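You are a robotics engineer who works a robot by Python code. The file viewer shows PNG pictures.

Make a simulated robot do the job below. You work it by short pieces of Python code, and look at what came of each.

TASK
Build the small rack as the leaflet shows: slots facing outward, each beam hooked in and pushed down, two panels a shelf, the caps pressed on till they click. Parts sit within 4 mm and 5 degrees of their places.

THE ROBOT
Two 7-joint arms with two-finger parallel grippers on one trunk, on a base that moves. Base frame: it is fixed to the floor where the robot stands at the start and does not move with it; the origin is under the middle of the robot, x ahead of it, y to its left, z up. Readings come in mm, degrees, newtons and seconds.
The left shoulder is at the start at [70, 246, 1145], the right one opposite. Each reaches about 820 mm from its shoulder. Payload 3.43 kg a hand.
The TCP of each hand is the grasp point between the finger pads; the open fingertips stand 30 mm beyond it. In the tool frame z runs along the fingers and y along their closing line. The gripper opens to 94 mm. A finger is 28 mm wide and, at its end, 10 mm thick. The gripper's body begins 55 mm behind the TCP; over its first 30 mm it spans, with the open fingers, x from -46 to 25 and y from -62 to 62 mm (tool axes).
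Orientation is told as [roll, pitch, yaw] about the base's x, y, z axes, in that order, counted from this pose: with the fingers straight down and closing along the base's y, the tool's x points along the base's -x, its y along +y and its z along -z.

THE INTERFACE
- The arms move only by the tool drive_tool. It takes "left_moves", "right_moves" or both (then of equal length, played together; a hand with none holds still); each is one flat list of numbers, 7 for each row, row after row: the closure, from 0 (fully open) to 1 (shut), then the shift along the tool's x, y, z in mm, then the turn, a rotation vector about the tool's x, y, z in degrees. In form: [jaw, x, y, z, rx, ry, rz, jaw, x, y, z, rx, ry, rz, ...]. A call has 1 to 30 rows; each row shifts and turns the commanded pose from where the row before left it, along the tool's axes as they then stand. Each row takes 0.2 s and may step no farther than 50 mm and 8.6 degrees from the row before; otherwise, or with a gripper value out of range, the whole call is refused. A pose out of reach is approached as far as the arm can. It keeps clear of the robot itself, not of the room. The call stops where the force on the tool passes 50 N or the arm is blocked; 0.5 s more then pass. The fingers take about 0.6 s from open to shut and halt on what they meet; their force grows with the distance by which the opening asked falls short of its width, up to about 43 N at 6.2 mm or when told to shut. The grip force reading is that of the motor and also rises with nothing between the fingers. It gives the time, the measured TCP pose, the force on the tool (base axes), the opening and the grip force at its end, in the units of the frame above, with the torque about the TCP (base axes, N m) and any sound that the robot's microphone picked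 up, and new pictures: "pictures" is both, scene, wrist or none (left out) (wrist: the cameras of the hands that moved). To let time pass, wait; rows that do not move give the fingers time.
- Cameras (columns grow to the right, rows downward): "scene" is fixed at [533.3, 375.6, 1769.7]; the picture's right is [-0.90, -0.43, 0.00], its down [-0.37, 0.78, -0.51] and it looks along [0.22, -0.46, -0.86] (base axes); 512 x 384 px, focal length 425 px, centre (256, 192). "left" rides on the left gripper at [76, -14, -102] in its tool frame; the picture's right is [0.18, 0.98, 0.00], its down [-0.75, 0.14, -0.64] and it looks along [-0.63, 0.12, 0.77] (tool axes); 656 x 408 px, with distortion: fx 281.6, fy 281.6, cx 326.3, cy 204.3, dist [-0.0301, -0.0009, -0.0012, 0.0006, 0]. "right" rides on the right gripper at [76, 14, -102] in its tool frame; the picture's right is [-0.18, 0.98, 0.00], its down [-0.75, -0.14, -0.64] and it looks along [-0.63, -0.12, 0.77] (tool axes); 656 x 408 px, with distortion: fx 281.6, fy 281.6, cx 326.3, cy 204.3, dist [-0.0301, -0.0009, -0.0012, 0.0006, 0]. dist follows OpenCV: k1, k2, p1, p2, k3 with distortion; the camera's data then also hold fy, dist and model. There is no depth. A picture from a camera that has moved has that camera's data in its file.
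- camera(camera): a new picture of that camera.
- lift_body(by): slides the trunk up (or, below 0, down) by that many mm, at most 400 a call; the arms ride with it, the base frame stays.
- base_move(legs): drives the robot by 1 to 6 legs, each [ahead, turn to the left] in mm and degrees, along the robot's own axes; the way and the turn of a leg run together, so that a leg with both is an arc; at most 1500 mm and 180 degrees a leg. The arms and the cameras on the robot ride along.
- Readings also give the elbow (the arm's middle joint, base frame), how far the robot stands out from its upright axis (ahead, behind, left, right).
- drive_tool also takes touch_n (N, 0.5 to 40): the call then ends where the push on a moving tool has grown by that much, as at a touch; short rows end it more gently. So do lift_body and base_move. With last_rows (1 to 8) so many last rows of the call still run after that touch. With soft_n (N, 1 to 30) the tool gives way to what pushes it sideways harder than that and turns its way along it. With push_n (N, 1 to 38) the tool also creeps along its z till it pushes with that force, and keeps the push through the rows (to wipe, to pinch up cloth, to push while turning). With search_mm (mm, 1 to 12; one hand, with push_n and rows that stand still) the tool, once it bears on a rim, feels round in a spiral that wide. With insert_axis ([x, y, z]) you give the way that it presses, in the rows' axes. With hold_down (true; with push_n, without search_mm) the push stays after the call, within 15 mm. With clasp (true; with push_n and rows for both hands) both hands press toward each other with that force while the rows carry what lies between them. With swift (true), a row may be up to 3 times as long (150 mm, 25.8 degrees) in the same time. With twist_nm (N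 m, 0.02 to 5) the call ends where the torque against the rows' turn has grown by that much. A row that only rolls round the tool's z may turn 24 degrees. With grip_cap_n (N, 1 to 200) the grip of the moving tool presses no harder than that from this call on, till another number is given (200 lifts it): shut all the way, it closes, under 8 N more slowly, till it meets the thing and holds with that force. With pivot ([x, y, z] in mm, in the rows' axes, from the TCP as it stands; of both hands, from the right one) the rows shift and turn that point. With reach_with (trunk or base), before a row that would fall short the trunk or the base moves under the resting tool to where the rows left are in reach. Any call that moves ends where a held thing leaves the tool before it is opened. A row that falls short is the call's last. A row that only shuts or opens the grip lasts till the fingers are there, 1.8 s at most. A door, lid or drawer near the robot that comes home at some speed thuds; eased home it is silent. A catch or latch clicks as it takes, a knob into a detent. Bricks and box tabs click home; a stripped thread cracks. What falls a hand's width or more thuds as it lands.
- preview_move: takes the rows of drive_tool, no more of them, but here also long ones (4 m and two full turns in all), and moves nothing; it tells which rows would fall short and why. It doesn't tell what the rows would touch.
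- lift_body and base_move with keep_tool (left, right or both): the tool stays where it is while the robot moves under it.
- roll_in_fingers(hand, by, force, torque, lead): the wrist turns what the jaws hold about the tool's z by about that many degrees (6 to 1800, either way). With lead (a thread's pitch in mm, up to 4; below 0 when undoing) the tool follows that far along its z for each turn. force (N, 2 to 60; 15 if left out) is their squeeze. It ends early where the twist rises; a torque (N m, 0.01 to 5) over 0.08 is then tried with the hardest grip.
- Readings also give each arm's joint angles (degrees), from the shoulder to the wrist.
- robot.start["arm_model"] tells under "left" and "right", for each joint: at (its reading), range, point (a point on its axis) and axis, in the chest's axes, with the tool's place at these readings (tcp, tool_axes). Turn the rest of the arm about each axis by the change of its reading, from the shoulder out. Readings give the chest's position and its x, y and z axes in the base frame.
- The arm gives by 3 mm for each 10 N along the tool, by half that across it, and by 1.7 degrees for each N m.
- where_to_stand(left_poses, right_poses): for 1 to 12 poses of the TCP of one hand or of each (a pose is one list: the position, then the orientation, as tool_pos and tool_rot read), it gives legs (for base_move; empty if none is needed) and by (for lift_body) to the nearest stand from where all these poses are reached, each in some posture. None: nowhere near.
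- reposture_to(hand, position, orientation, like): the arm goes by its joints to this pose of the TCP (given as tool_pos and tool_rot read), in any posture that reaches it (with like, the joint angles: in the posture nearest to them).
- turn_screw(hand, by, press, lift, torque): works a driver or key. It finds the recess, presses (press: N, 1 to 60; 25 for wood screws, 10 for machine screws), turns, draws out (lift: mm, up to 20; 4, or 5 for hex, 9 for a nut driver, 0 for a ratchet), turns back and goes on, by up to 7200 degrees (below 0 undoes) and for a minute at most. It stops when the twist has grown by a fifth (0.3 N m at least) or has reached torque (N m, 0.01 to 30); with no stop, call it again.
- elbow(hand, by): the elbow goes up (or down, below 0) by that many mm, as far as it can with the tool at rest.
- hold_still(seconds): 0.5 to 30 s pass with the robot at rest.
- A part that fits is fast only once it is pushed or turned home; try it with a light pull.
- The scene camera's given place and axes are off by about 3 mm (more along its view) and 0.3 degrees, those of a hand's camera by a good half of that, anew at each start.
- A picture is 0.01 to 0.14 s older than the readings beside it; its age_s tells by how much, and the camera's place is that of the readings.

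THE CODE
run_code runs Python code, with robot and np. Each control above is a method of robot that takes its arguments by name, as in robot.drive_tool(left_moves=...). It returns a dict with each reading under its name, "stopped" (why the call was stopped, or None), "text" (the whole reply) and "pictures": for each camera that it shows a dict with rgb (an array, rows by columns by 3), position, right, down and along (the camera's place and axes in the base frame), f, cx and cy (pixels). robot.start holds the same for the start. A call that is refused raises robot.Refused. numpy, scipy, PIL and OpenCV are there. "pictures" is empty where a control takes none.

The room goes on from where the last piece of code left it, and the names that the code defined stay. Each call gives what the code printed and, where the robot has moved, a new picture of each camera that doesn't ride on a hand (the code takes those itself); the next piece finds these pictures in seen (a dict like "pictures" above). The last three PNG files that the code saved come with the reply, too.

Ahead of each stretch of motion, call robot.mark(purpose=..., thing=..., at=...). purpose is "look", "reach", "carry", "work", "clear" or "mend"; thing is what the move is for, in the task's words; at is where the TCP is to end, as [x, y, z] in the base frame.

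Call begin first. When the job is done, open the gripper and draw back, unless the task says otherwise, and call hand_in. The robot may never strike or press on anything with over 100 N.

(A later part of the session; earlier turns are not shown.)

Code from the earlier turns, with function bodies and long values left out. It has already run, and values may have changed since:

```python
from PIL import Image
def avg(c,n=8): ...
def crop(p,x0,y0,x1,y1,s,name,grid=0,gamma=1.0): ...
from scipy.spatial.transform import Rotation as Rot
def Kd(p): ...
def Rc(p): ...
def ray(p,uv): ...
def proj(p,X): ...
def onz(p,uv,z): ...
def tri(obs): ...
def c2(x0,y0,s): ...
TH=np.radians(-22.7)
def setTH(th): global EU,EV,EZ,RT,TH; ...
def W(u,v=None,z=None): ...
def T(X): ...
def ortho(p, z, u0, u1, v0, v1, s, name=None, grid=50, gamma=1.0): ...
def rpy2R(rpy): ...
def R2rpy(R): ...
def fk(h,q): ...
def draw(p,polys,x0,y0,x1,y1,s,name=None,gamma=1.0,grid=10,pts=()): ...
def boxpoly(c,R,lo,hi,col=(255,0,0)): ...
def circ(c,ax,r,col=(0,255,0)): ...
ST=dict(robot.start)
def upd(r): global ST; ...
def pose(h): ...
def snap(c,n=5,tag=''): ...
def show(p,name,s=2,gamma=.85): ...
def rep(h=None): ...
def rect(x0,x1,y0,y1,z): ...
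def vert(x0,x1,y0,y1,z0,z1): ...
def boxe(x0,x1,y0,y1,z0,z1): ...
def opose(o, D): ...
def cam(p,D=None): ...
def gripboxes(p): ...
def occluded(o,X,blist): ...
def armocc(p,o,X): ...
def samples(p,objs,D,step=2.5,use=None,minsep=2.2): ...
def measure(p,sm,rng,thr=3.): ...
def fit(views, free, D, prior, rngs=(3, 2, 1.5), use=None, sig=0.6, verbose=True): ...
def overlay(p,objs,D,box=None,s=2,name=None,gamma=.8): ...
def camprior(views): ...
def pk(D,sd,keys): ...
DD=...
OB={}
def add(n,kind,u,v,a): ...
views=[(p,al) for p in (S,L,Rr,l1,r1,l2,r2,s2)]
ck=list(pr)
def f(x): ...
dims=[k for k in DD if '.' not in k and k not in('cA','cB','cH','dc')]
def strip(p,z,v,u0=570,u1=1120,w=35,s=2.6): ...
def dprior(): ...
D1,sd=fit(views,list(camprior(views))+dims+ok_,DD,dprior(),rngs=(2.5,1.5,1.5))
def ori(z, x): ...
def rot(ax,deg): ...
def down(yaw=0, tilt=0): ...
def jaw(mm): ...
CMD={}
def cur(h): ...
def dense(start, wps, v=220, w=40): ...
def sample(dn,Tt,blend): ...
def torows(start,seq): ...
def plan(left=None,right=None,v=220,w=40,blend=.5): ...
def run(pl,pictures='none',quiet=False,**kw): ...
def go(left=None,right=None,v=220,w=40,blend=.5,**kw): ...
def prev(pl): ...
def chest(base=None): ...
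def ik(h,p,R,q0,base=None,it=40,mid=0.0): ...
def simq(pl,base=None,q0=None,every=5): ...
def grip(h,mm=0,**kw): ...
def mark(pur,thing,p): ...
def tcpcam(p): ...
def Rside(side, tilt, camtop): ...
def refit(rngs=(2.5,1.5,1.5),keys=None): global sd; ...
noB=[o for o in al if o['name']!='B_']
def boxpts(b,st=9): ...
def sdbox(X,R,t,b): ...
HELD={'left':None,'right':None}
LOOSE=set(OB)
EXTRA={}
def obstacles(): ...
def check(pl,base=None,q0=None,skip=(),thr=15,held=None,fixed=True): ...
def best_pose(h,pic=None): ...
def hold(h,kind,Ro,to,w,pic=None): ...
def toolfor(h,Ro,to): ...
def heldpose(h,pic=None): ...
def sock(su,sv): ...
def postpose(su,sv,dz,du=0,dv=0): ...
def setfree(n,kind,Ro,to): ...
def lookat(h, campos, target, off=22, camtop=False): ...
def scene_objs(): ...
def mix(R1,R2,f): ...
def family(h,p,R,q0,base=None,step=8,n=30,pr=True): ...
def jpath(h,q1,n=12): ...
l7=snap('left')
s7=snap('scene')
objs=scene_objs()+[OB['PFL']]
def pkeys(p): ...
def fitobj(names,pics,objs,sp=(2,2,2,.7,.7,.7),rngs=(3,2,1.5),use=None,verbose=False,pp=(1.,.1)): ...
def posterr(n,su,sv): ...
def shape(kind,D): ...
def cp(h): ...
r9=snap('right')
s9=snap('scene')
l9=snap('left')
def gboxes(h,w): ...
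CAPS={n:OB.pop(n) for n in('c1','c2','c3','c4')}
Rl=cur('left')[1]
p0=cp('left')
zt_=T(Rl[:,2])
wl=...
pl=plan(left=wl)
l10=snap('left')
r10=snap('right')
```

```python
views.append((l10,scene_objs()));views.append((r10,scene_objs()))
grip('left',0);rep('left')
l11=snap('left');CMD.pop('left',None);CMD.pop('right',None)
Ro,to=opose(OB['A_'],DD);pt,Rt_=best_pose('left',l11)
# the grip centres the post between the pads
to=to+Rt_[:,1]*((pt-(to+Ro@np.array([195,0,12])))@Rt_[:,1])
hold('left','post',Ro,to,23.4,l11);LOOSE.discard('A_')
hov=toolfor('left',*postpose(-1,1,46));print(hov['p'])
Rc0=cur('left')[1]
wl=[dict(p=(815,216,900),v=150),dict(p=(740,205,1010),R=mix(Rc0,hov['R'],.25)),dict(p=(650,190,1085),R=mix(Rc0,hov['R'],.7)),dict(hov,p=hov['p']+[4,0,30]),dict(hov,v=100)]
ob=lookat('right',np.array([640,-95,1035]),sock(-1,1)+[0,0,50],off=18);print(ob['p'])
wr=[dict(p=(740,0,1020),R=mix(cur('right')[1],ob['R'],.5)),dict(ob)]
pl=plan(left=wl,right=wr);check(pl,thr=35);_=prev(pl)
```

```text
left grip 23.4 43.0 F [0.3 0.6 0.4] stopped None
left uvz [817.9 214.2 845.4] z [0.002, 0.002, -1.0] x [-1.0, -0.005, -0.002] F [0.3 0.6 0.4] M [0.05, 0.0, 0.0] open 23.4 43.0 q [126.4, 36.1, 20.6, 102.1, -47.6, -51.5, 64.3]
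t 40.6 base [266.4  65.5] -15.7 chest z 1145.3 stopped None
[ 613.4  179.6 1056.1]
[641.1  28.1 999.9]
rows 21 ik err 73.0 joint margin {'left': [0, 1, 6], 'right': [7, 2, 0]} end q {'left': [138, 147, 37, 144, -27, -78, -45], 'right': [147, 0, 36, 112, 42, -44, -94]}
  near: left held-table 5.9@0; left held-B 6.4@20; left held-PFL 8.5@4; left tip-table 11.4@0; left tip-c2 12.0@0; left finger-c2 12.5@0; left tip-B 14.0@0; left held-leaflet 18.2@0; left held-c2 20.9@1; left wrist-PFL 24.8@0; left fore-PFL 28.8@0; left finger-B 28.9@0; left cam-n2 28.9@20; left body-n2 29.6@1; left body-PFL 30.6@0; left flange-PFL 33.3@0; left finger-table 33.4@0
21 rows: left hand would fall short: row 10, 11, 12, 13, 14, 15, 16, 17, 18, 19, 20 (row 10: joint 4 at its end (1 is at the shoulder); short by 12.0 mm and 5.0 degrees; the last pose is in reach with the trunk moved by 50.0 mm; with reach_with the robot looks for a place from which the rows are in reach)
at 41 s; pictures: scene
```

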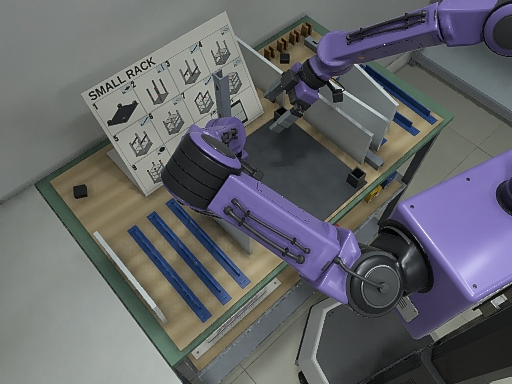

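```python
keep={k:v for k,v in DD.items() if k.startswith('PFL.')};keepO=OB['PFL']
Ro,to=postpose(1,1,46.47,1.16,0.0);setfree('PFL','post',Ro,to)
o7=[o for o in noB]+[OB['PFL']]
fitobj(['PFL'],[s7],o7,use=['PFL'],sp=(1.5,1.5,.7,.3,.3,.2),rngs=(2,1.5));posterr('PFL',1,1)
DD.update(keep);OB['PFL']=keepO
base2=(266.4,65.5,19,1145)
Rc0=cur('left')[1]
w_lift=[dict(p=(815,216,900),v=150),dict(p=(770,222,975))]
pl=plan(left=w_lift);Q=check(pl,thr=20)
qq={}
for h in('left','right'):
    q=Q[h];p,R=(pl[h][-1][:2] if h in pl else cur(h))
    for hd in np.linspace(-15.7,19,8): q,e,pts=ik(h,p,R,q,(266.4,65.5,hd,1145))
    qq[h]=q;print(h,q.round(),e,pts[3],pts[5])
save=dict(CMD);CMD['left']=pl['left'][-1][:2]
wl=[dict(p=(690,200,1060),R=mix(Rc0,hov['R'],.45)),dict(hov,p=hov['p']+[6,0,35]),dict(hov,v=100)]
pl2=plan(left=wl,right=wr);check(pl2,base=base2,q0=qq,thr=35);CMD=save
```

```text
PFL.u 894.03(1.14), PFL.v 143.41(0.94), PFL.z 861.82(0.68), PFL.ru -0.01(0.20), PFL.rv 0.06(0.23), PFL.rz 0.01(0.20)
PFL foot offset [0.85, -0.8, 46.5] tilt [-0.01, 0.06, 0.01]
rows 7 ik err 0.0 joint margin {'left': [16, 1, 6]} end q {'left': [154, 42, 15, 118, -38, -67, 70]}
  near: left held-table 5.0@0; left tip-table 10.5@0; left finger-c2 11.7@0; left tip-c2 12.0@0; left tip-B 13.5@0; left held-leaflet 17.8@0
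left [122.   0.  50.  77. -23. -78.  57.] 0.026693178323575917 [ 500.8  385.1 1282.4] [ 769.6  221.7 1165. ]
right [156.  20.   4. 121.  51. -11. -90.] 9.209784102012368e-05 [ 573.6 -193.5 1382.6] [ 760.3  -55.6 1140. ]
rows 20 ik err 5.9 joint margin {'left': [22, 4, 12], 'right': [0, 1, 7]} end q {'left': [60, 52, 108, 118, -7, -54, -72], 'right': [170, -23, -9, 144, 100, -74, -123]}
  near: left held-B 6.4@19; left held-PFL 22.7@2; left cam-n2 28.9@19
at 41 s; pictures: none, as the robot has not moved
```

```python
def fakescene(tools,Q,base=None):
    p=dict(s7);st=dict(s7['st']);st.update({k:v for k,v in ST.items() if k!='pictures'})
    for h,(pp,R,w) in tools.items(): st[h+'_tool_pos']=pp;st[h+'_tool_rot']=R2rpy(R);st[h+'_opening']=w
    for h in Q: st[h+'_joint angles']=Q[h]
    if base: C,A=chest(base);st['chest position']=C;st['robot x, y, heading']=[C[0],C[1],base[2]+np.degrees(TH)]
    p['st']=st;return p
wr0=[dict(p=(820,-60,1020),R=mix(cur('right')[1],down(120,0),.4)),dict(p=(800,-260,1030),R=down(120,0),j=jaw(44))]
pl=plan(left=w_lift,right=wr0);Q=check(pl,thr=25);_=prev(pl)
qq={}
for h in('left','right'):
    q=Q[h];p,R=pl[h][-1][:2]
    for hd in np.linspace(-15.7,19,8): q,e,pts=ik(h,p,R,q,(266.4,65.5,hd,1145))
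    qq[h]=q;print(h,q.round(),e,pts[3],pts[5])
save=dict(CMD);CMD['left']=pl['left'][-1][:2];CMD['right']=pl['right'][-1][:2]
pl2=plan(left=wl,right=[dict(p=(890,-330,1000),R=down(180,-12)),dict(p=(935,-339,930))]);Q2=check(pl2,base=base2,q0=qq,thr=35);CMD=save
print([ik(h,*pl2[h][-1][:2],Q2[h],base2)[2][3] for h in pl2])
fp=fakescene({h:(*pl2[h][-1][:2],24) for h in pl2},Q2,base2)
setfree('PNL','post',*postpose(-1,1,46));overlay(fp,[OB['B'],OB['PNL']],DD,(200,100,400,260),5,name='a.png');
```

```text
rows 12 ik err 0.0 joint margin {'left': [16, 1, 11], 'right': [7, 2, 0]} end q {'left': [154, 42, 15, 118, -38, -67, 70], 'right': [136, -5, 7, 71, 20, -77, -105]}
  near: left held-table 2.1@0; left tip-table 7.6@0; left finger-c2 9.2@0; left tip-c2 11.9@1; left tip-B 12.6@0; left held-leaflet 17.1@0; left held-c2 20.9@2; left held-B 21.8@0; left wrist-PFL 24.5@0
12 rows: every row is in reach
left [122.   0.  50.  77. -23. -78.  57.] 0.02669169937981458 [ 500.8  385.  1282.4] [ 769.6  221.7 1165. ]
right [ 166.   15.  -32.  109.   10.  -60. -116.] 0.036661218628774694 [ 527.7 -198.8 1406.8] [ 799.9 -260.  1220. ]
rows 20 ik err 0.0 joint margin {'left': [22, 4, 12], 'right': [4, 1, 0]} end q {'left': [60, 52, 108, 118, -7, -54, -72], 'right': [119, 44, 2, 47, 2, -94, -162]}
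  near: left held-B 6.4@19; right tip-n5 16.5@16; left held-PFL 22.7@2; left cam-n2 28.9@19; right finger-n5 30.5@17
[array([ 350.5,  579.1, 1052.3]), array([ 663.7, -269.6, 1222.4])]
at 41 s; pictures: scene, a.png
```

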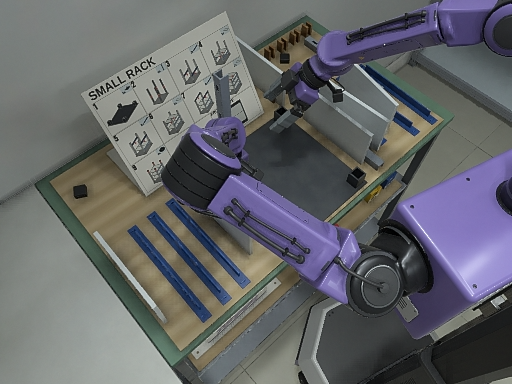

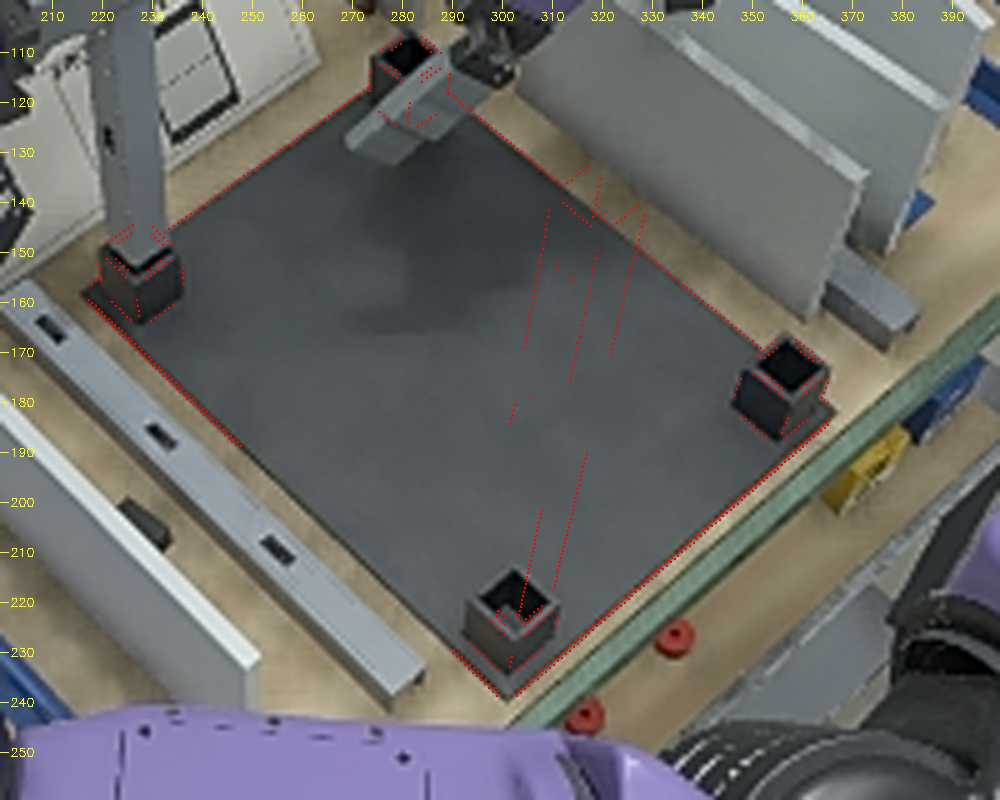

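```python
mark('carry','post to the near left socket',hov['p'])
run(pl)
r12=snap('right')
r=upd(robot.base_move(legs=[[0,34.7]],keep_tool='both'));CMD.clear();rep();print(r['text'].split('\n')[-2:])
r13=snap('right');overlay(r12,scene_objs(),DD,name='a.png');
```

```text
>> ["left joints allow a turn about the tool's z of: [260.0, -170.0]", "right joints allow a turn about the tool's z of: [120.0, -140.0]"]
left err [ 0.7 -0.3 -0.6] [0.0, -0.1, 0.0]
left uvz [770.7 221.7 974.4] z [0.003, 0.002, -1.0] x [-1.0, -0.005, -0.003] F [ 0.1 -0.1 -1.9] M [0.01, -0.07, -0.02] open 23.4 42.8 q [153.3, 42.2, 16.3, 117.2, -37.8, -67.5, 69.7]
t 43.9 base [266.4  65.5] -15.7 chest z 1145.9 stopped None
right err [ 2.3 -2.9 -1.1] [0.45, 0.03, 0.2]
right uvz [ 802.3 -262.9 1028.9] z [-0.0, 0.008, -1.0] x [0.503, -0.864, -0.007] F [0.3 0.7 0.4] M [-0.01, -0.03, 0.01] open 44.5 0.1 q [135.5, -1.1, 10.8, 70.7, 14.7, -77.2, -102.4]
t 43.9 base [266.4  65.5] -15.7 chest z 1145.9 stopped None
left uvz [770.6 221.5 973.7] z [0.004, -0.002, -1.0] x [-1.0, -0.007, -0.003] F [ 0.6 -0.3 -2.5] M [-0.0, -0.08, 0.04] open 23.4 42.8 q [121.9, -0.3, 49.2, 75.9, -22.9, -77.4, 56.6]
right uvz [ 801.2 -263.1 1029.7] z [0.004, 0.007, -1.0] x [0.503, -0.864, -0.003] F [ 1.9 -0.3  0.1] M [-0.02, 0.0, -0.02] open 44.5 0.1 q [169.3, 20.6, -30.4, 108.9, 1.7, -60.8, -109.8]
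t 49.6 base [262.6  60.7] 19.2 chest z 1145.9 stopped None
['chest position: [271.3, -42.8, 1145.9]', 'chest axes: [[0.9983, -0.0576, -0.0002], [0.0576, 0.9983, 0.0002], [0.0002, -0.0002, 1.0]]']
at 50 s; pictures: scene, a.png
```

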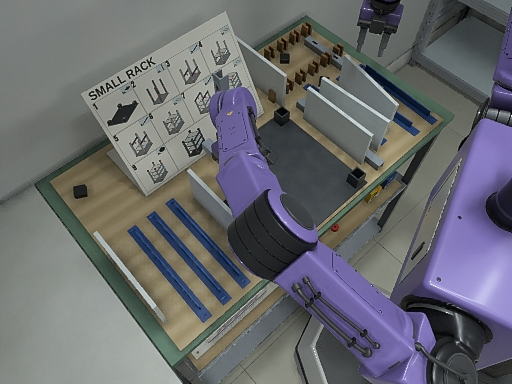

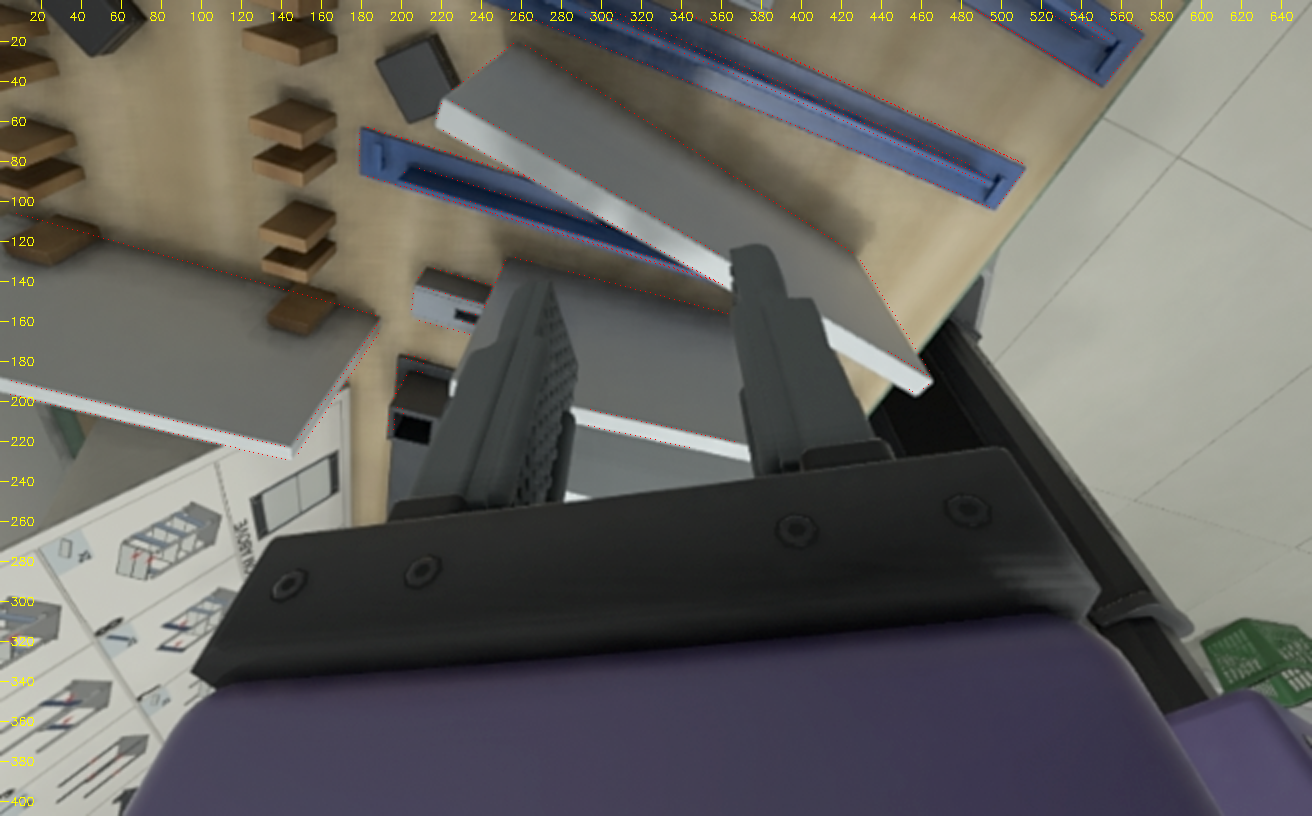

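```python
def chest(base=None):
    if base is None:
        A=np.array(ST['chest axes']).T;u,s,vt=np.linalg.svd(A);return np.array(ST['chest position'],float),u@vt
    return W(base[0],base[1],base[3]),Rot.from_rotvec([0,0,np.radians(base[2])+TH]).as_matrix()
views.append((r12,scene_objs()))
wr=[dict(p=(895,-335,1005),R=down(180,-12)),dict(p=(940,-339,935),v=150)]
pl=plan(left=wl,right=wr);Q2=check(pl,thr=35);_=prev(pl)
```

```text
rows 20 ik err 0.0 joint margin {'left': [22, 4, 12], 'right': [1, 1, 1]} end q {'left': [60, 52, 107, 117, -7, -55, -72], 'right': [118, 48, 11, 46, -5, -98, -158]}
  near: left held-B 6.4@19; left held-PFL 22.1@2; left cam-n2 28.9@19
20 rows: every row is in reach
at 50 s; pictures: scene
```

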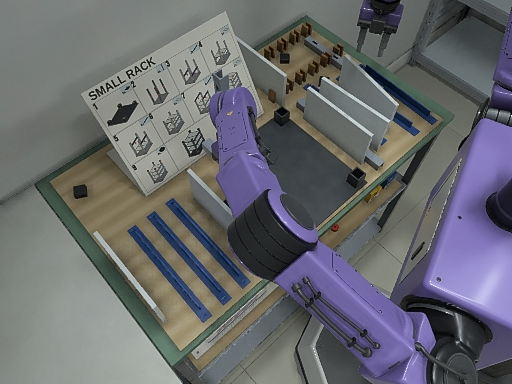

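```python
mark('carry','post to the near left socket',hov['p'])
run(pl)
l14=snap('left');r14=snap('right');s14=snap('scene',10);print(tcpcam(l14),tcpcam(r14))
setfree('PNL','post',*heldpose('left',l14));objs=scene_objs()+[OB['PNL']]
def gripboxes(p):
    out=[]
    for h in('left','right'):
        st=p['st'];R=rpy2R(st[h+'_tool_rot']);t=np.array(st[h+'_tool_pos']);w=st[h+'_opening']/2
        B=[(-16,16,w-1.5,w+13,-5,33),(-16,16,-w-13,-w+1.5,-5,33),(-18,18,w-1.5,w+20,-85,-5),(-18,18,-w-20,-w+1.5,-85,-5),(-27,27,-49,49,-118,-53),(-50,0,-22,22,-112,-60)]
        cy=-14 if h=='left' else 14
        if h!=p['cam']: B+=[(-40,40,-40,40,-240,-118),(60,106,cy-20,cy+22,-135,-90),(25,70,cy-12,cy+14,-135,-112)]
        out.append((R,t,np.array(B,float)))
    return out
posterr('PNL',-1,1)
fitobj(['PNL'],[s14],objs,use=['PNL'],sp=(1.5,1.5,.7,.3,.3,.2),rngs=(2,1.5));e,a=posterr('PNL',-1,1)
overlay(s14,objs,DD,(260,125,345,245),11,name='a.png',gamma=.7);overlay(r14,scene_objs(),DD,name='b.png');
```

```text
>> ["left joints allow a turn about the tool's z of: [130.0, -290.0]", "right joints allow a turn about the tool's z of: [350.0, -20.0]"]
left err [-0.8  1.6  0.6] [0.19, 0.08, -0.24]
left uvz [ 612.6  181.2 1056.7] z [-0.002, -1.0, -0.002] x [-0.009, 0.002, -1.0] F [-0.5 -0.8 -2.2] M [0.04, 0.02, 0.04] open 23.4 42.7 q [60.3, 51.9, 107.1, 117.3, -6.5, -54.9, -72.1]
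t 54.0 base [262.6  60.7] 19.2 chest z 1146.0 stopped None
right err [-0.  -0.9 -0.8] [0.1, 0.1, -0.12]
right uvz [ 940.  -339.9  934.2] z [-0.21, 0.002, -0.978] x [0.978, -0.002, -0.21] F [ 0.2 -0.6 -0.2] M [0.0, 0.02, 0.0] open 44.5 0.0 q [118.1, 43.9, 2.4, 44.8, 3.7, -95.9, -161.3]
t 54.0 base [262.6  60.7] 19.2 chest z 1146.0 stopped None
[ 611.9  180.9 1056.9] [ 941.1 -338.6  936. ]
PNL foot offset [-1.49, 1.7, 46.64] tilt [0.19, 0.08, -0.24]
PNL.u 612.27(0.81), PNL.v 145.50(0.98), PNL.z 861.95(0.68), PNL.ru -0.04(0.19), PNL.rv 0.18(0.17), PNL.rz 0.01(0.20)
PNL foot offset [-1.13, 1.47, 46.67] tilt [0.15, 0.26, -0.23]
at 54 s; pictures: scene, a.png, b.png
```

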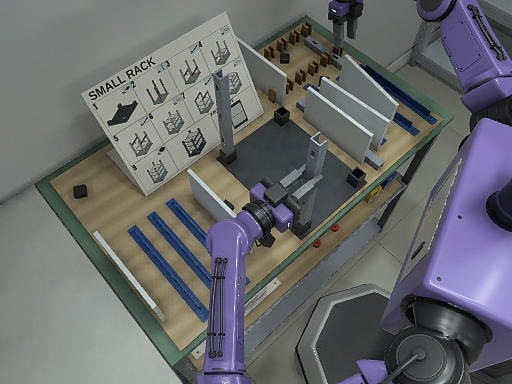

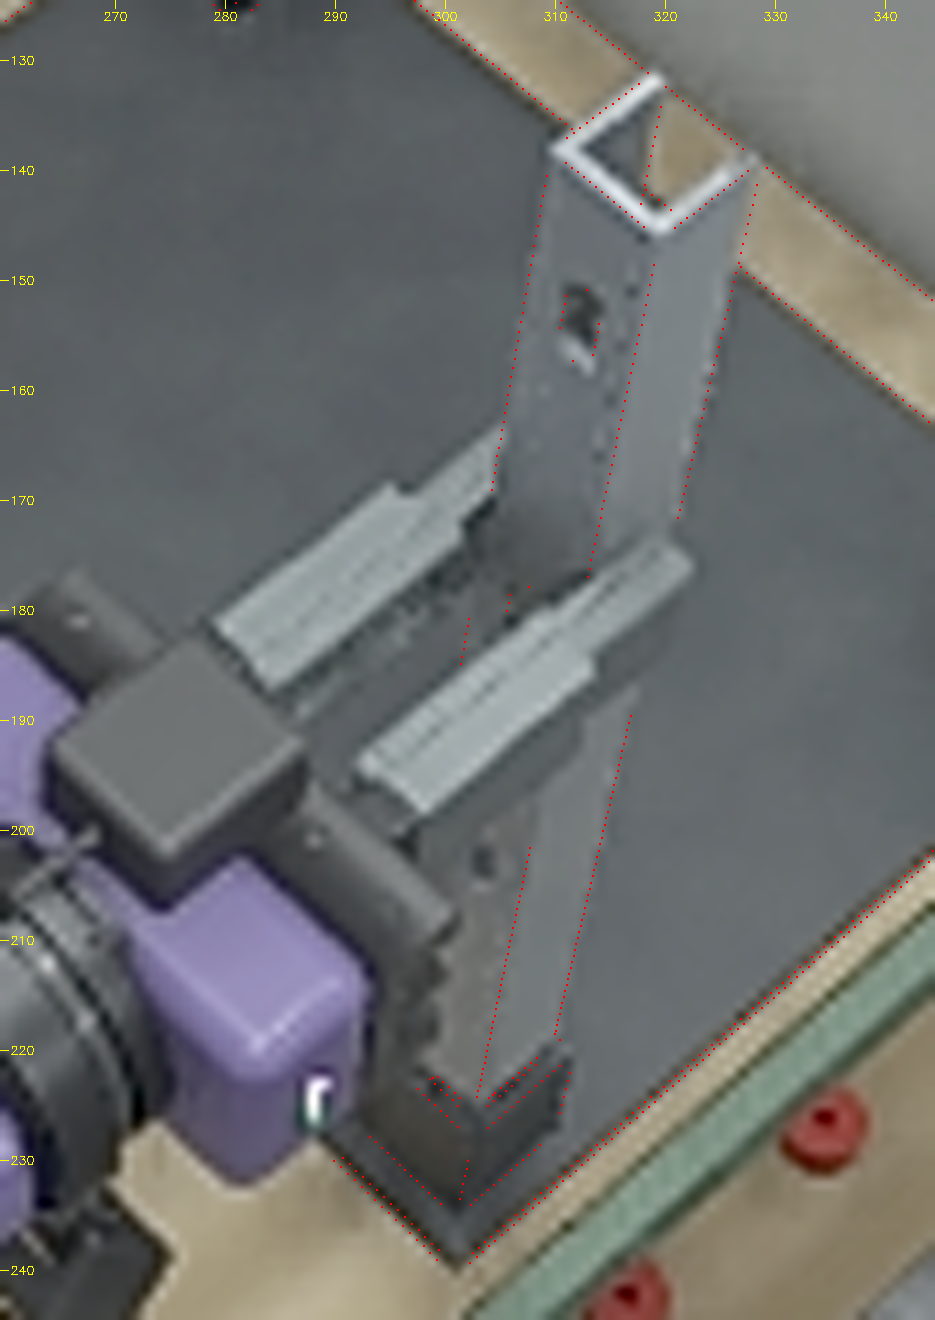

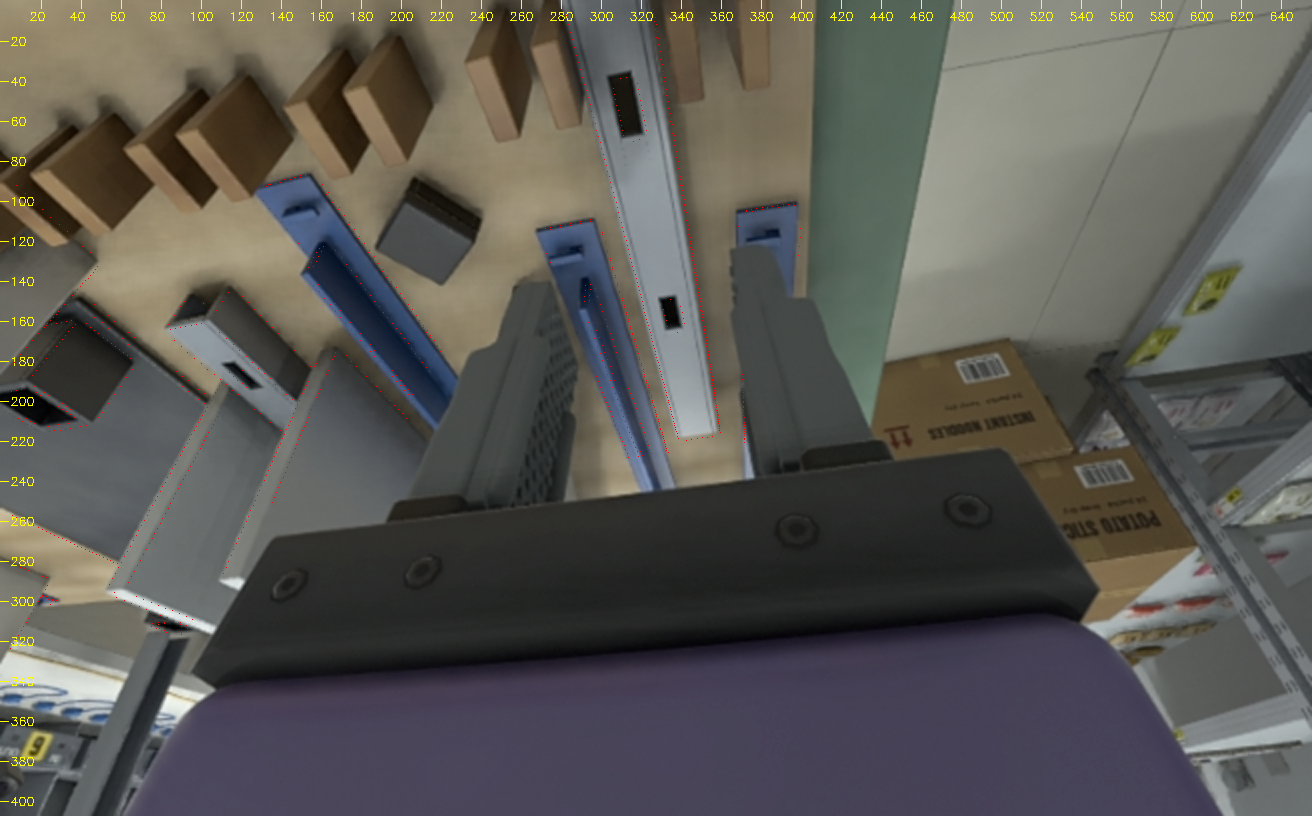

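```python
def insert_post(h,e,thing):
    p0=cp(h)+[-e[0],-e[1],0];d=e[2]
    mark('carry',thing,p0+[0,0,-d])
    r=go(**{h:[dict(p=p0+[0,0,-(d-44)],t=.3),dict(p=p0+[0,0,-(d-37)],v=12),dict(p=p0+[0,0,-(d-5)],v=25)]},blend=.01,touch_n=4)
    if r['stopped']: return False
    mark('work',thing+': push home',p0+[0,0,-d])
    go(**{h:[dict(p=p0+[0,0,-d-6],v=25)]},blend=.1);return True
ok=insert_post('left',e,'post into the near left socket')
```

```text
>> ["left joints allow a turn about the tool's z of: [120.0, -300.0]"]
left err [-0.1  2.1  0.4] [0.21, 0.07, -0.14]
left uvz [ 614.4  180.3 1014.8] z [-0.0, -1.0, -0.002] x [-0.008, 0.002, -1.0] F [-0.6  0.1 -1.3] M [0.08, 0.05, 0.01] open 23.4 43.1 q [56.5, 50.5, 104.9, 114.2, -7.0, -56.1, -77.2]
t 56.7 base [262.6  60.7] 19.2 chest z 1146.0 stopped None
>> ["left joints allow a turn about the tool's z of: [120.0, -300.0]"]
left err [-1.7  2.   6.4] [0.03, -0.23, -0.04]
left uvz [ 612.8  180.2 1009.8] z [0.002, -1.0, 0.001] x [-0.003, -0.001, -1.0] F [-1.2  1.4 14. ] M [0.11, -0.03, -0.02] open 23.4 42.4 q [55.8, 50.4, 104.8, 113.6, -6.8, -56.5, -78.3]
t 57.5 base [262.6  60.7] 19.2 chest z 1146.7 stopped None
at 57 s; pictures: scene
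```

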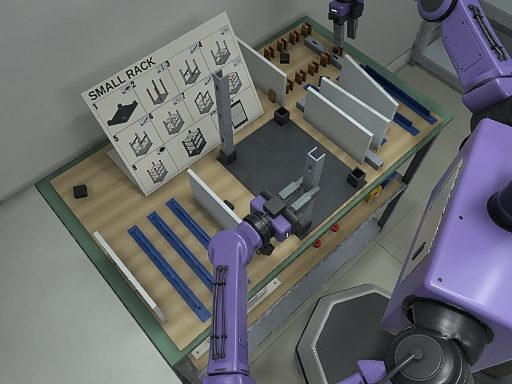

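```python
views.append((r14,[o for o in scene_objs()]))
def allkeys():
    names=set(o['name'] for p,os_ in views for o in os_);return [n+'.'+k for n in sorted(names) for k in(('u','v','z','ru','rv','rz') if n in OB and OB[n].get('free') else 'uva')]
def refit(rngs=(2.5,1.5),keys=None):
    global sd
    pr=dprior();keys=allkeys() if keys is None else keys
    for k in keys:
        if k.split('.')[1] in('ru','rv','rz'): pr[k]=(0,.6)
        elif OB.get(k.split('.')[0],{}).get('free'): pr[k]=(DD[k],1.)
    D1,sd=fit(views,list(camprior(views))+dims+keys,DD,pr,rngs=rngs,verbose=False);DD.update(D1)
    pk(D1,sd,dims);pk(D1,sd,[k for k in ck if k[0]!='p'])
    print('; '.join('%s %.1f %.1f %.2f'%(n,D1[n+'.u'],D1[n+'.v'],D1[n+'.a']) for n in OB if n+'.a' in D1))
DD['pD']=23.6
refit();pk(DD,sd,[k for k in DD if k.startswith('PFL.')])
print([(p['id'],[round(float(DD[k]),1) for k in pkeys(p)[:3]]) for p,_ in views if pkeys(p)])
a=ortho(cam(r14),850,880,1010,-400,-280,6,None,10,.7);b=ortho(cam(r14),833.6,880,1010,-400,-280,6,None,10,.7)
Image.fromarray(np.hstack([a,b])).save('a.png')
```

```text
zt 810.26(0.89), bL 328.65(0.39), bW 248.52(0.27), bT 5.05(0.14), sU 279.85(0.26), sV 200.03(0.22), sA 31.86(0.14), sB 31.58(0.16), sH 44.76(0.15), sW 3.66(0.08), pL 309.74(0.36), pW 23.83(0.09), pD 23.19(0.09), s0 94.79(0.22), sP 89.87(0.22), slL 19.88(0.14), slW 7.56(0.08), mL 303.86(0.30), mW 26.18(0.13), mT 1.60(0.17), lL 249.26(0.82), lY -1.05(0.10), lT 2.83(0.15), lH 24.06(0.32), nL 220.18(0.23), nT 9.83(0.09), nH 123.83(0.13)
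right.tx 1.76(0.38), right.ty 0.39(0.73), right.tz 1.41(0.70), right.rx -0.11(0.05), right.ry 0.05(0.04), right.rz -0.13(0.04), left.tx 0.27(0.30), left.ty 0.62(0.60), left.tz 0.68(0.73), left.rx -0.11(0.04), left.ry 0.08(0.04), left.rz 0.02(0.04), scene.tx 1.85(1.36), scene.ty -0.05(1.35), scene.tz -0.14(1.08), scene.rx 0.09(0.07), scene.ry 0.17(0.07), scene.rz 0.16(0.04)
B 753.4 56.3 0.07; A_ 623.1 214.9 -0.06; B_ 1042.7 517.6 180.04; C_ 596.5 -129.2 0.16; D_ 771.6 -338.6 0.12; m1 745.7 353.9 -0.03; m2 745.8 411.9 0.05; m3 745.9 469.9 0.09; m4 795.3 -202.3 181.52; m5 753.0 -300.9 0.17; m6 744.0 -378.8 -2.29; n1 760.7 543.9 0.47; n2 754.7 295.4 0.22; n3 749.8 -104.2 0.21; n4 750.1 -165.1 3.24; n5 769.3 -251.1 -10.76; n6 1041.3 -88.2 0.19
PFL.u 893.23(0.68), PFL.v 144.34(0.88), PFL.z 815.31(1.00), PFL.ru -0.22(0.46), PFL.rv -0.07(0.38), PFL.rz 0.07(0.56)
[(1, [-0.2, 0.5, 0.2]), (2, [0.8, 0.7, 0.1]), (3, [0.3, -0.2, -0.4]), (4, [-0.7, 0.0, -0.3]), (6, [0.1, -0.3, -0.3]), (7, [-0.1, -0.1, 0.1]), (9, [0.0, -0.3, 0.4]), (11, [-0.2, 0.7, -0.3]), (12, [0.3, 0.1, 0.2]), (14, [-0.1, -0.2, 0.6]), (23, [-0.0, 0.3, -0.2]), (24, [0.2, -0.7, 0.4]), (26, [0.1, -0.0, -0.3]), (29, [-0.4, -0.4, -0.0])]
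at 57 s; pictures: a.png
```

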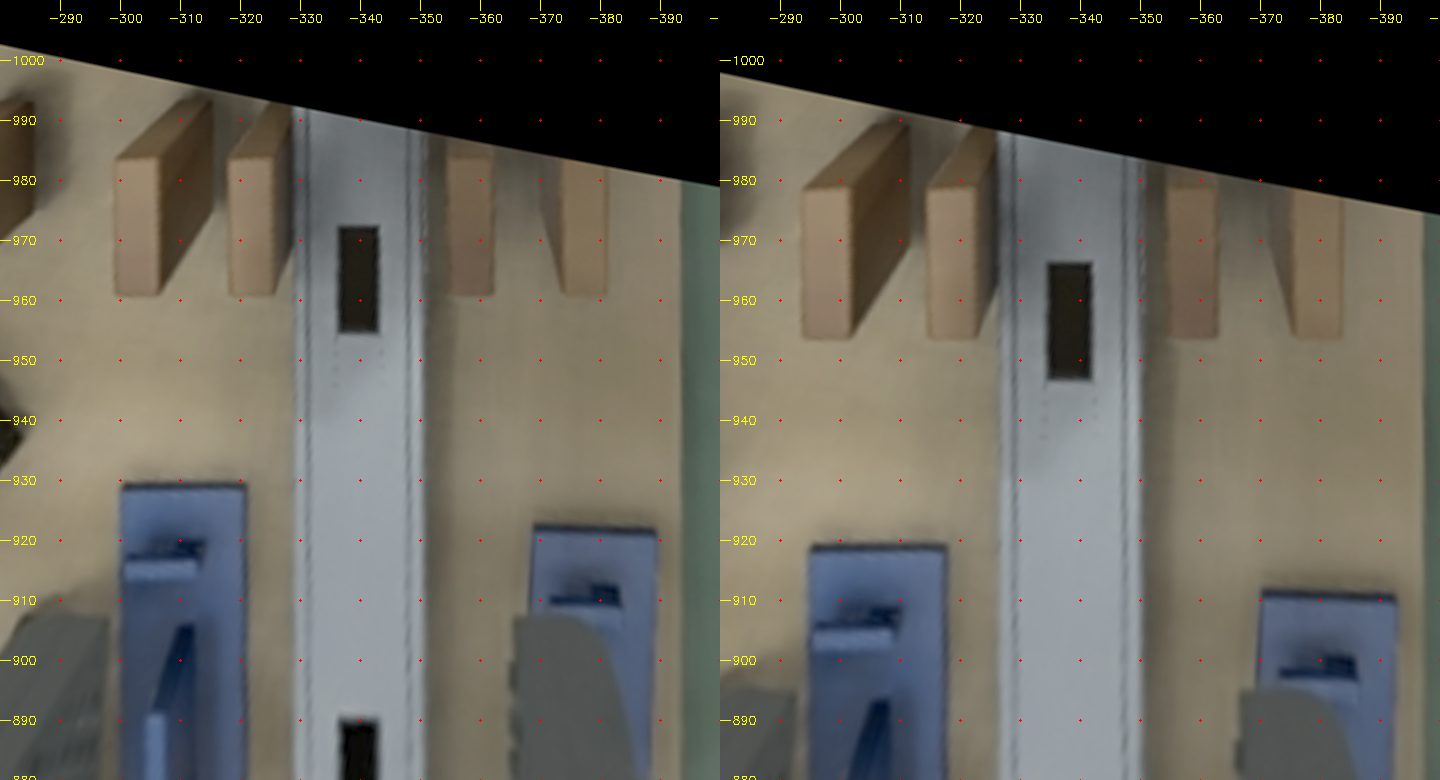

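```python
def camcube(h,p,R,sz=(15,15,26,0)):
    sg=1 if h=='left' else -1
    Rm=np.array([[.182*sg,.983,0],[-.753,.139*sg,-.643],[-.632,.117*sg,.766]]).T
    return p+R@np.array([76,-14*sg,-102.8]),R@Rm
def cubepoly(pic,h):
    st=pic['st'];c,Rm=camcube(h,np.array(st[h+'_tool_pos']),rpy2R(st[h+'_tool_rot']))
    return boxpoly(c,Rm,(-14,-14,-26),(14,14,0))+sum([boxpoly(np.array(st[h+'_tool_pos']),rpy2R(st[h+'_tool_rot']),b[0::2],b[1::2],(0,255,0)) for b in gboxes(h,12)['body']],[])
im1=draw(cam(r10),cubepoly(r10,'left'),380,60,640,210,5,gamma=.7)
im2=draw(cam(s7),cubepoly(s7,'left'),150,70,230,160,8,gamma=.7);im3=draw(cam(s7),cubepoly(s7,'right'),272,50,352,140,8,gamma=.7)
Image.fromarray(np.vstack([im1[:,:1280],np.hstack([im2,im3])])).save('a.png')
```

```text
at 57 s; pictures: a.png
```

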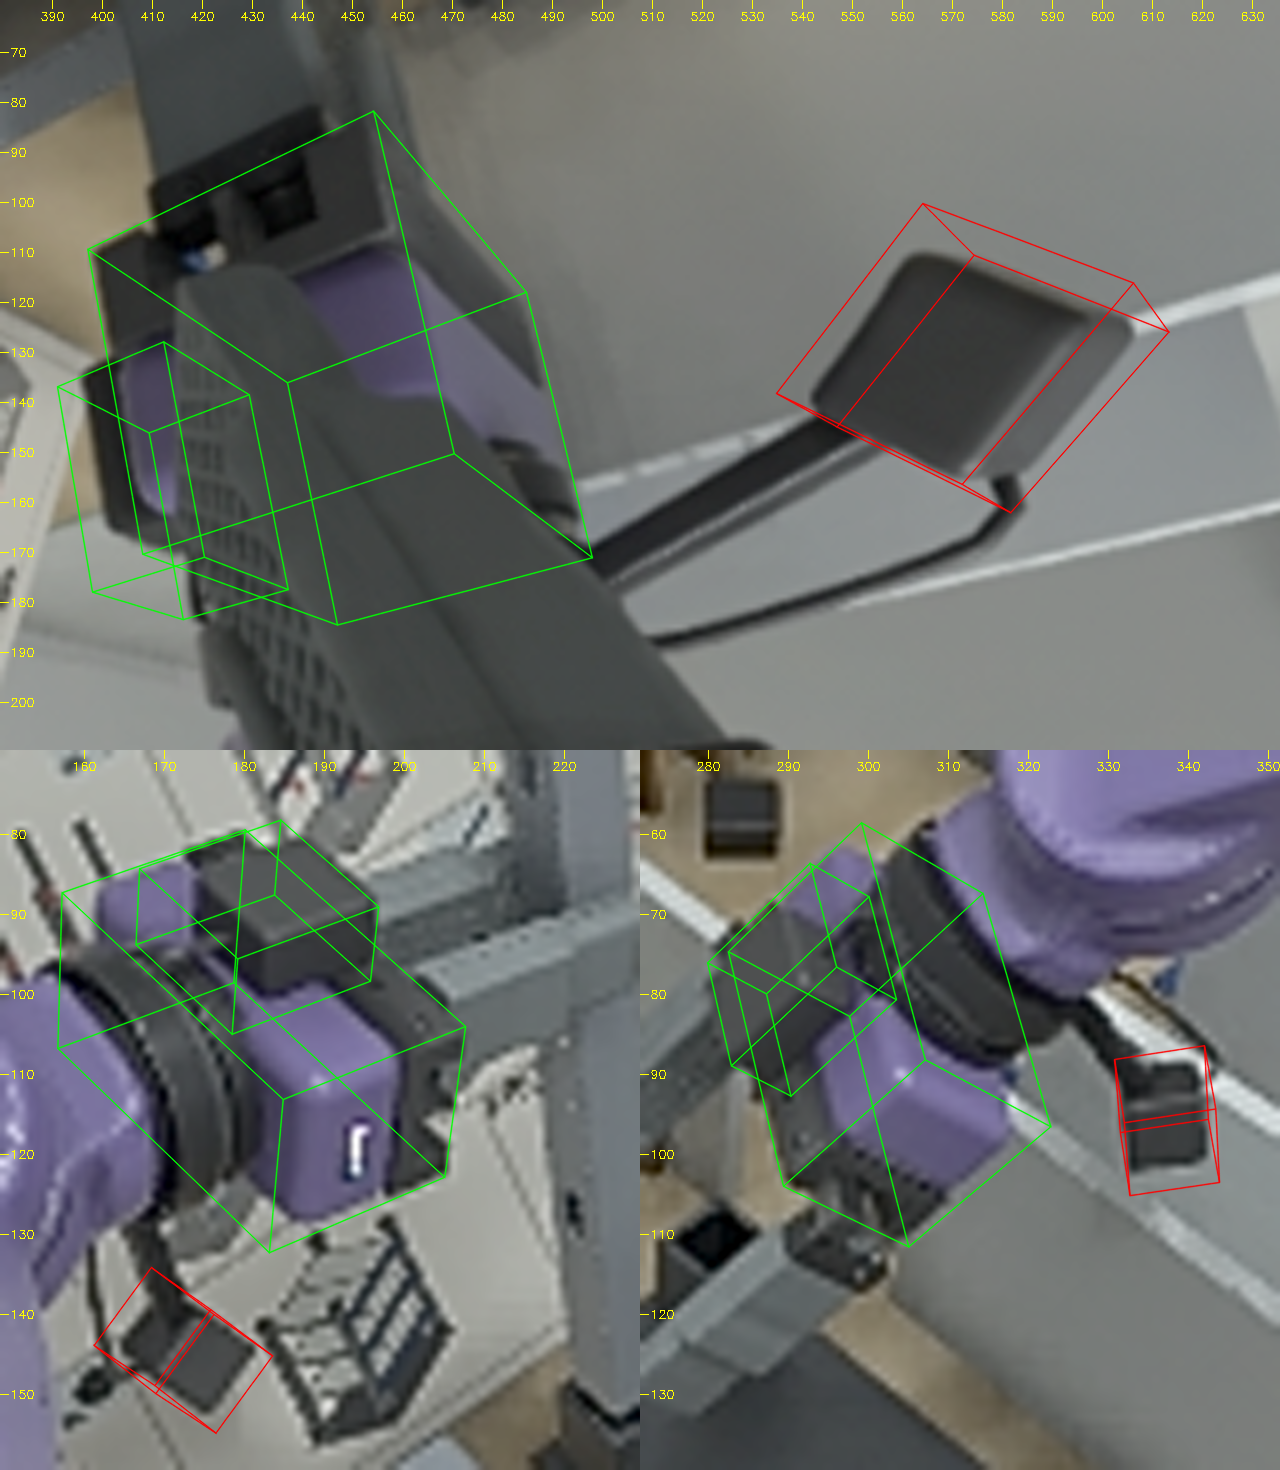

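```python
def gboxes(h,w):
    cy=-15.5 if h=='left' else 15.5
    return {'tip':[(-14,14,w,w+10,8,30),(-14,14,-w-10,-w,8,30)],'finger':[(-15,15,w,w+17,-72,8),(-15,15,-w-17,-w,-72,8)],
      'body':[(-25,25,-46,46,-103,-55),(-47,-25,-18,18,-102,-65)],'cam':[(64,102,cy-15,cy+15,-129,-93),(25,70,cy-12,cy+12,-135,-112)],'flange':[(-33,33,-33,33,-165,-103)]}
DD['pD']=23.6
p0=cp('left');Rl=cur('left')[1]
mark('clear','post (near left)',p0+[0,50,6])
go(left=[dict(p=p0+[.5,-.5,5.5],v=40),dict(j=jaw(46),t=.5)],blend=.1)
HELD['left']=None;setfree('PNL','post',*postpose(-1,1,0));LOOSE.add('PNL')
p0=cp('left')
wl=[dict(p=p0+[0,50,5],v=120),dict(p=(690,340,1040),R=mix(Rl,down(0),.6)),dict(p=(740,405,1000),R=down(0))]
wr=[dict(p=(925,-345,935),R=down(90,-6)),dict(p=(938,-340,915),R=down(0,-13)),dict(p=(938.5,-339.7,845.5),v=100)]
pl=plan(left=wl,right=wr);Q2=check(pl,thr=25);_=prev(pl)
# dry run of the carry after the grip
save=dict(CMD);CMD['right']=pl['right'][-1][:2];CMD['left']=pl['left'][-1][:2]
Ro,to=opose(OB['D_'],DD);pt,Rt_=CMD['right'];HELD['right']=dict(kind='post',R=Rt_.T@Ro,t=Rt_.T@(to-pt),w=24)
hovD=toolfor('right',*postpose(1,-1,46));print(hovD['p'])
wD=[dict(p=(938.5,-339.7,905),v=100),dict(p=(920,-330,1020),R=mix(Rt_,hovD['R'],.1)),dict(p=(895,-200,1130),R=mix(Rt_,hovD['R'],.65)),dict(hovD,p=hovD['p']+[0,-10,70]),dict(hovD,p=hovD['p']+[0,0,20],v=150),dict(hovD,p=hovD['p']+[0,0,-46],v=100)]
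check(plan(right=wD),q0=Q2,thr=25,skip=['D_']);CMD=save;HELD['right']=None
```

```text
>> ["left joints allow a turn about the tool's z of: [120.0, -300.0]"]
left err [-0.5  2.   2. ] [0.17, 0.08, -0.14]
left uvz [ 614.6  179.7 1010.9] z [-0.0, -1.0, -0.001] x [-0.009, 0.001, -1.0] F [0.8 0.1 0. ] M [0.0, -0.03, 0.0] open 46.3 0.0 q [56.2, 50.3, 104.6, 113.7, -6.9, -56.3, -78.0]
t 58.7 base [262.6  60.7] 19.2 chest z 1146.7 stopped None
rows 29 ik err 0.0 joint margin {'left': [26, 4, 10], 'right': [12, 7, 0]} end q {'left': [113, 34, 66, 86, -41, -97, 56], 'right': [98, 31, -25, 36, 43, -90, 3]}
  near: right tip-table 2.9@28; right finger-blocks 5.0@28; right tip-D_ 8.6@26; right finger-D_ 8.7@28; left tip-PNL 9.2@0; right tip-blocks 9.7@28; left finger-PNL 10.5@0; right tip-m5 15.2@28; right tip-m6 23.1@28; right finger-table 24.1@28
29 rows: every row is in reach
[ 894.9  -67.  1028.2]
rows 27 ik err 0.0 joint margin {'right': [2, 1, 15]} end q {'right': [126, 58, 14, 83, 54, -78, -104]}
  near: right held-B -0.0@26; right held-blocks 1.3@2; right held-table 4.2@0; right finger-blocks 6.7@0; right tip-table 7.1@0; right held-n3 7.4@18; right tip-blocks 9.7@1; right cam-n4 10.8@26; right held-m5 13.0@0; right held-m6 16.4@0; right held-n4 16.8@17; right tip-m5 17.7@0; right tip-m6 24.8@0
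at 59 s; pictures: scene
```

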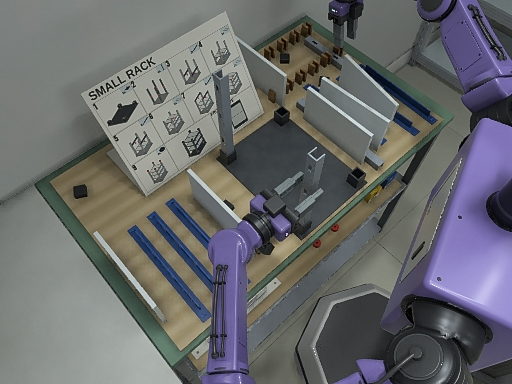

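```python
def sync(*hs):
    for h in hs: CMD[h]=pose(h)
sync('left','right')
wr=[dict(p=(925,-345,935),R=down(90,-6)),dict(p=(938,-340,915),R=down(0,-13)),dict(p=(938.5,-339.7,888),v=120)]
mark('reach','post (far right)',(938.5,-339.7,845.5))
go(left=wl,right=wr,w=42)
r15=snap('right');l15=snap('left');print(tcpcam(r15));overlay(r15,scene_objs(),DD,name='a.png');overlay(l15,scene_objs(),DD,name='b.png');
```

```text
>> ["left joints allow a turn about the tool's z of: [270.0, -170.0]", "right joints allow a turn about the tool's z of: [170.0, -190.0]"]
left err [-0.4 -1.8 -0.7] [-0.0, -0.2, -0.1]
left uvz [739.6 403.2 999.3] z [0.003, -0.0, -1.0] x [-1.0, 0.002, -0.003] F [ 0.2 -0.5  0.3] M [-0.03, -0.04, -0.03] open 46.3 0.0 q [112.7, 33.7, 65.7, 85.8, -41.0, -96.7, 56.4]
t 64.4 base [262.6  60.7] 19.2 chest z 1144.5 stopped None
right err [ 1.1  0.9 -1.2] [-0.39, -0.0, 0.09]
right uvz [ 939.6 -338.8  886.8] z [-0.225, -0.007, -0.974] x [-0.974, -0.0, 0.225] F [-0.5 -0.1 -0.1] M [0.0, -0.01, -0.01] open 44.5 0.0 q [106.8, 31.0, -24.9, 40.9, 38.7, -91.8, 4.8]
t 64.4 base [262.6  60.7] 19.2 chest z 1144.5 stopped None
[ 939.5 -338.5  890.4]
at 64 s; pictures: scene, a.png, b.png
```

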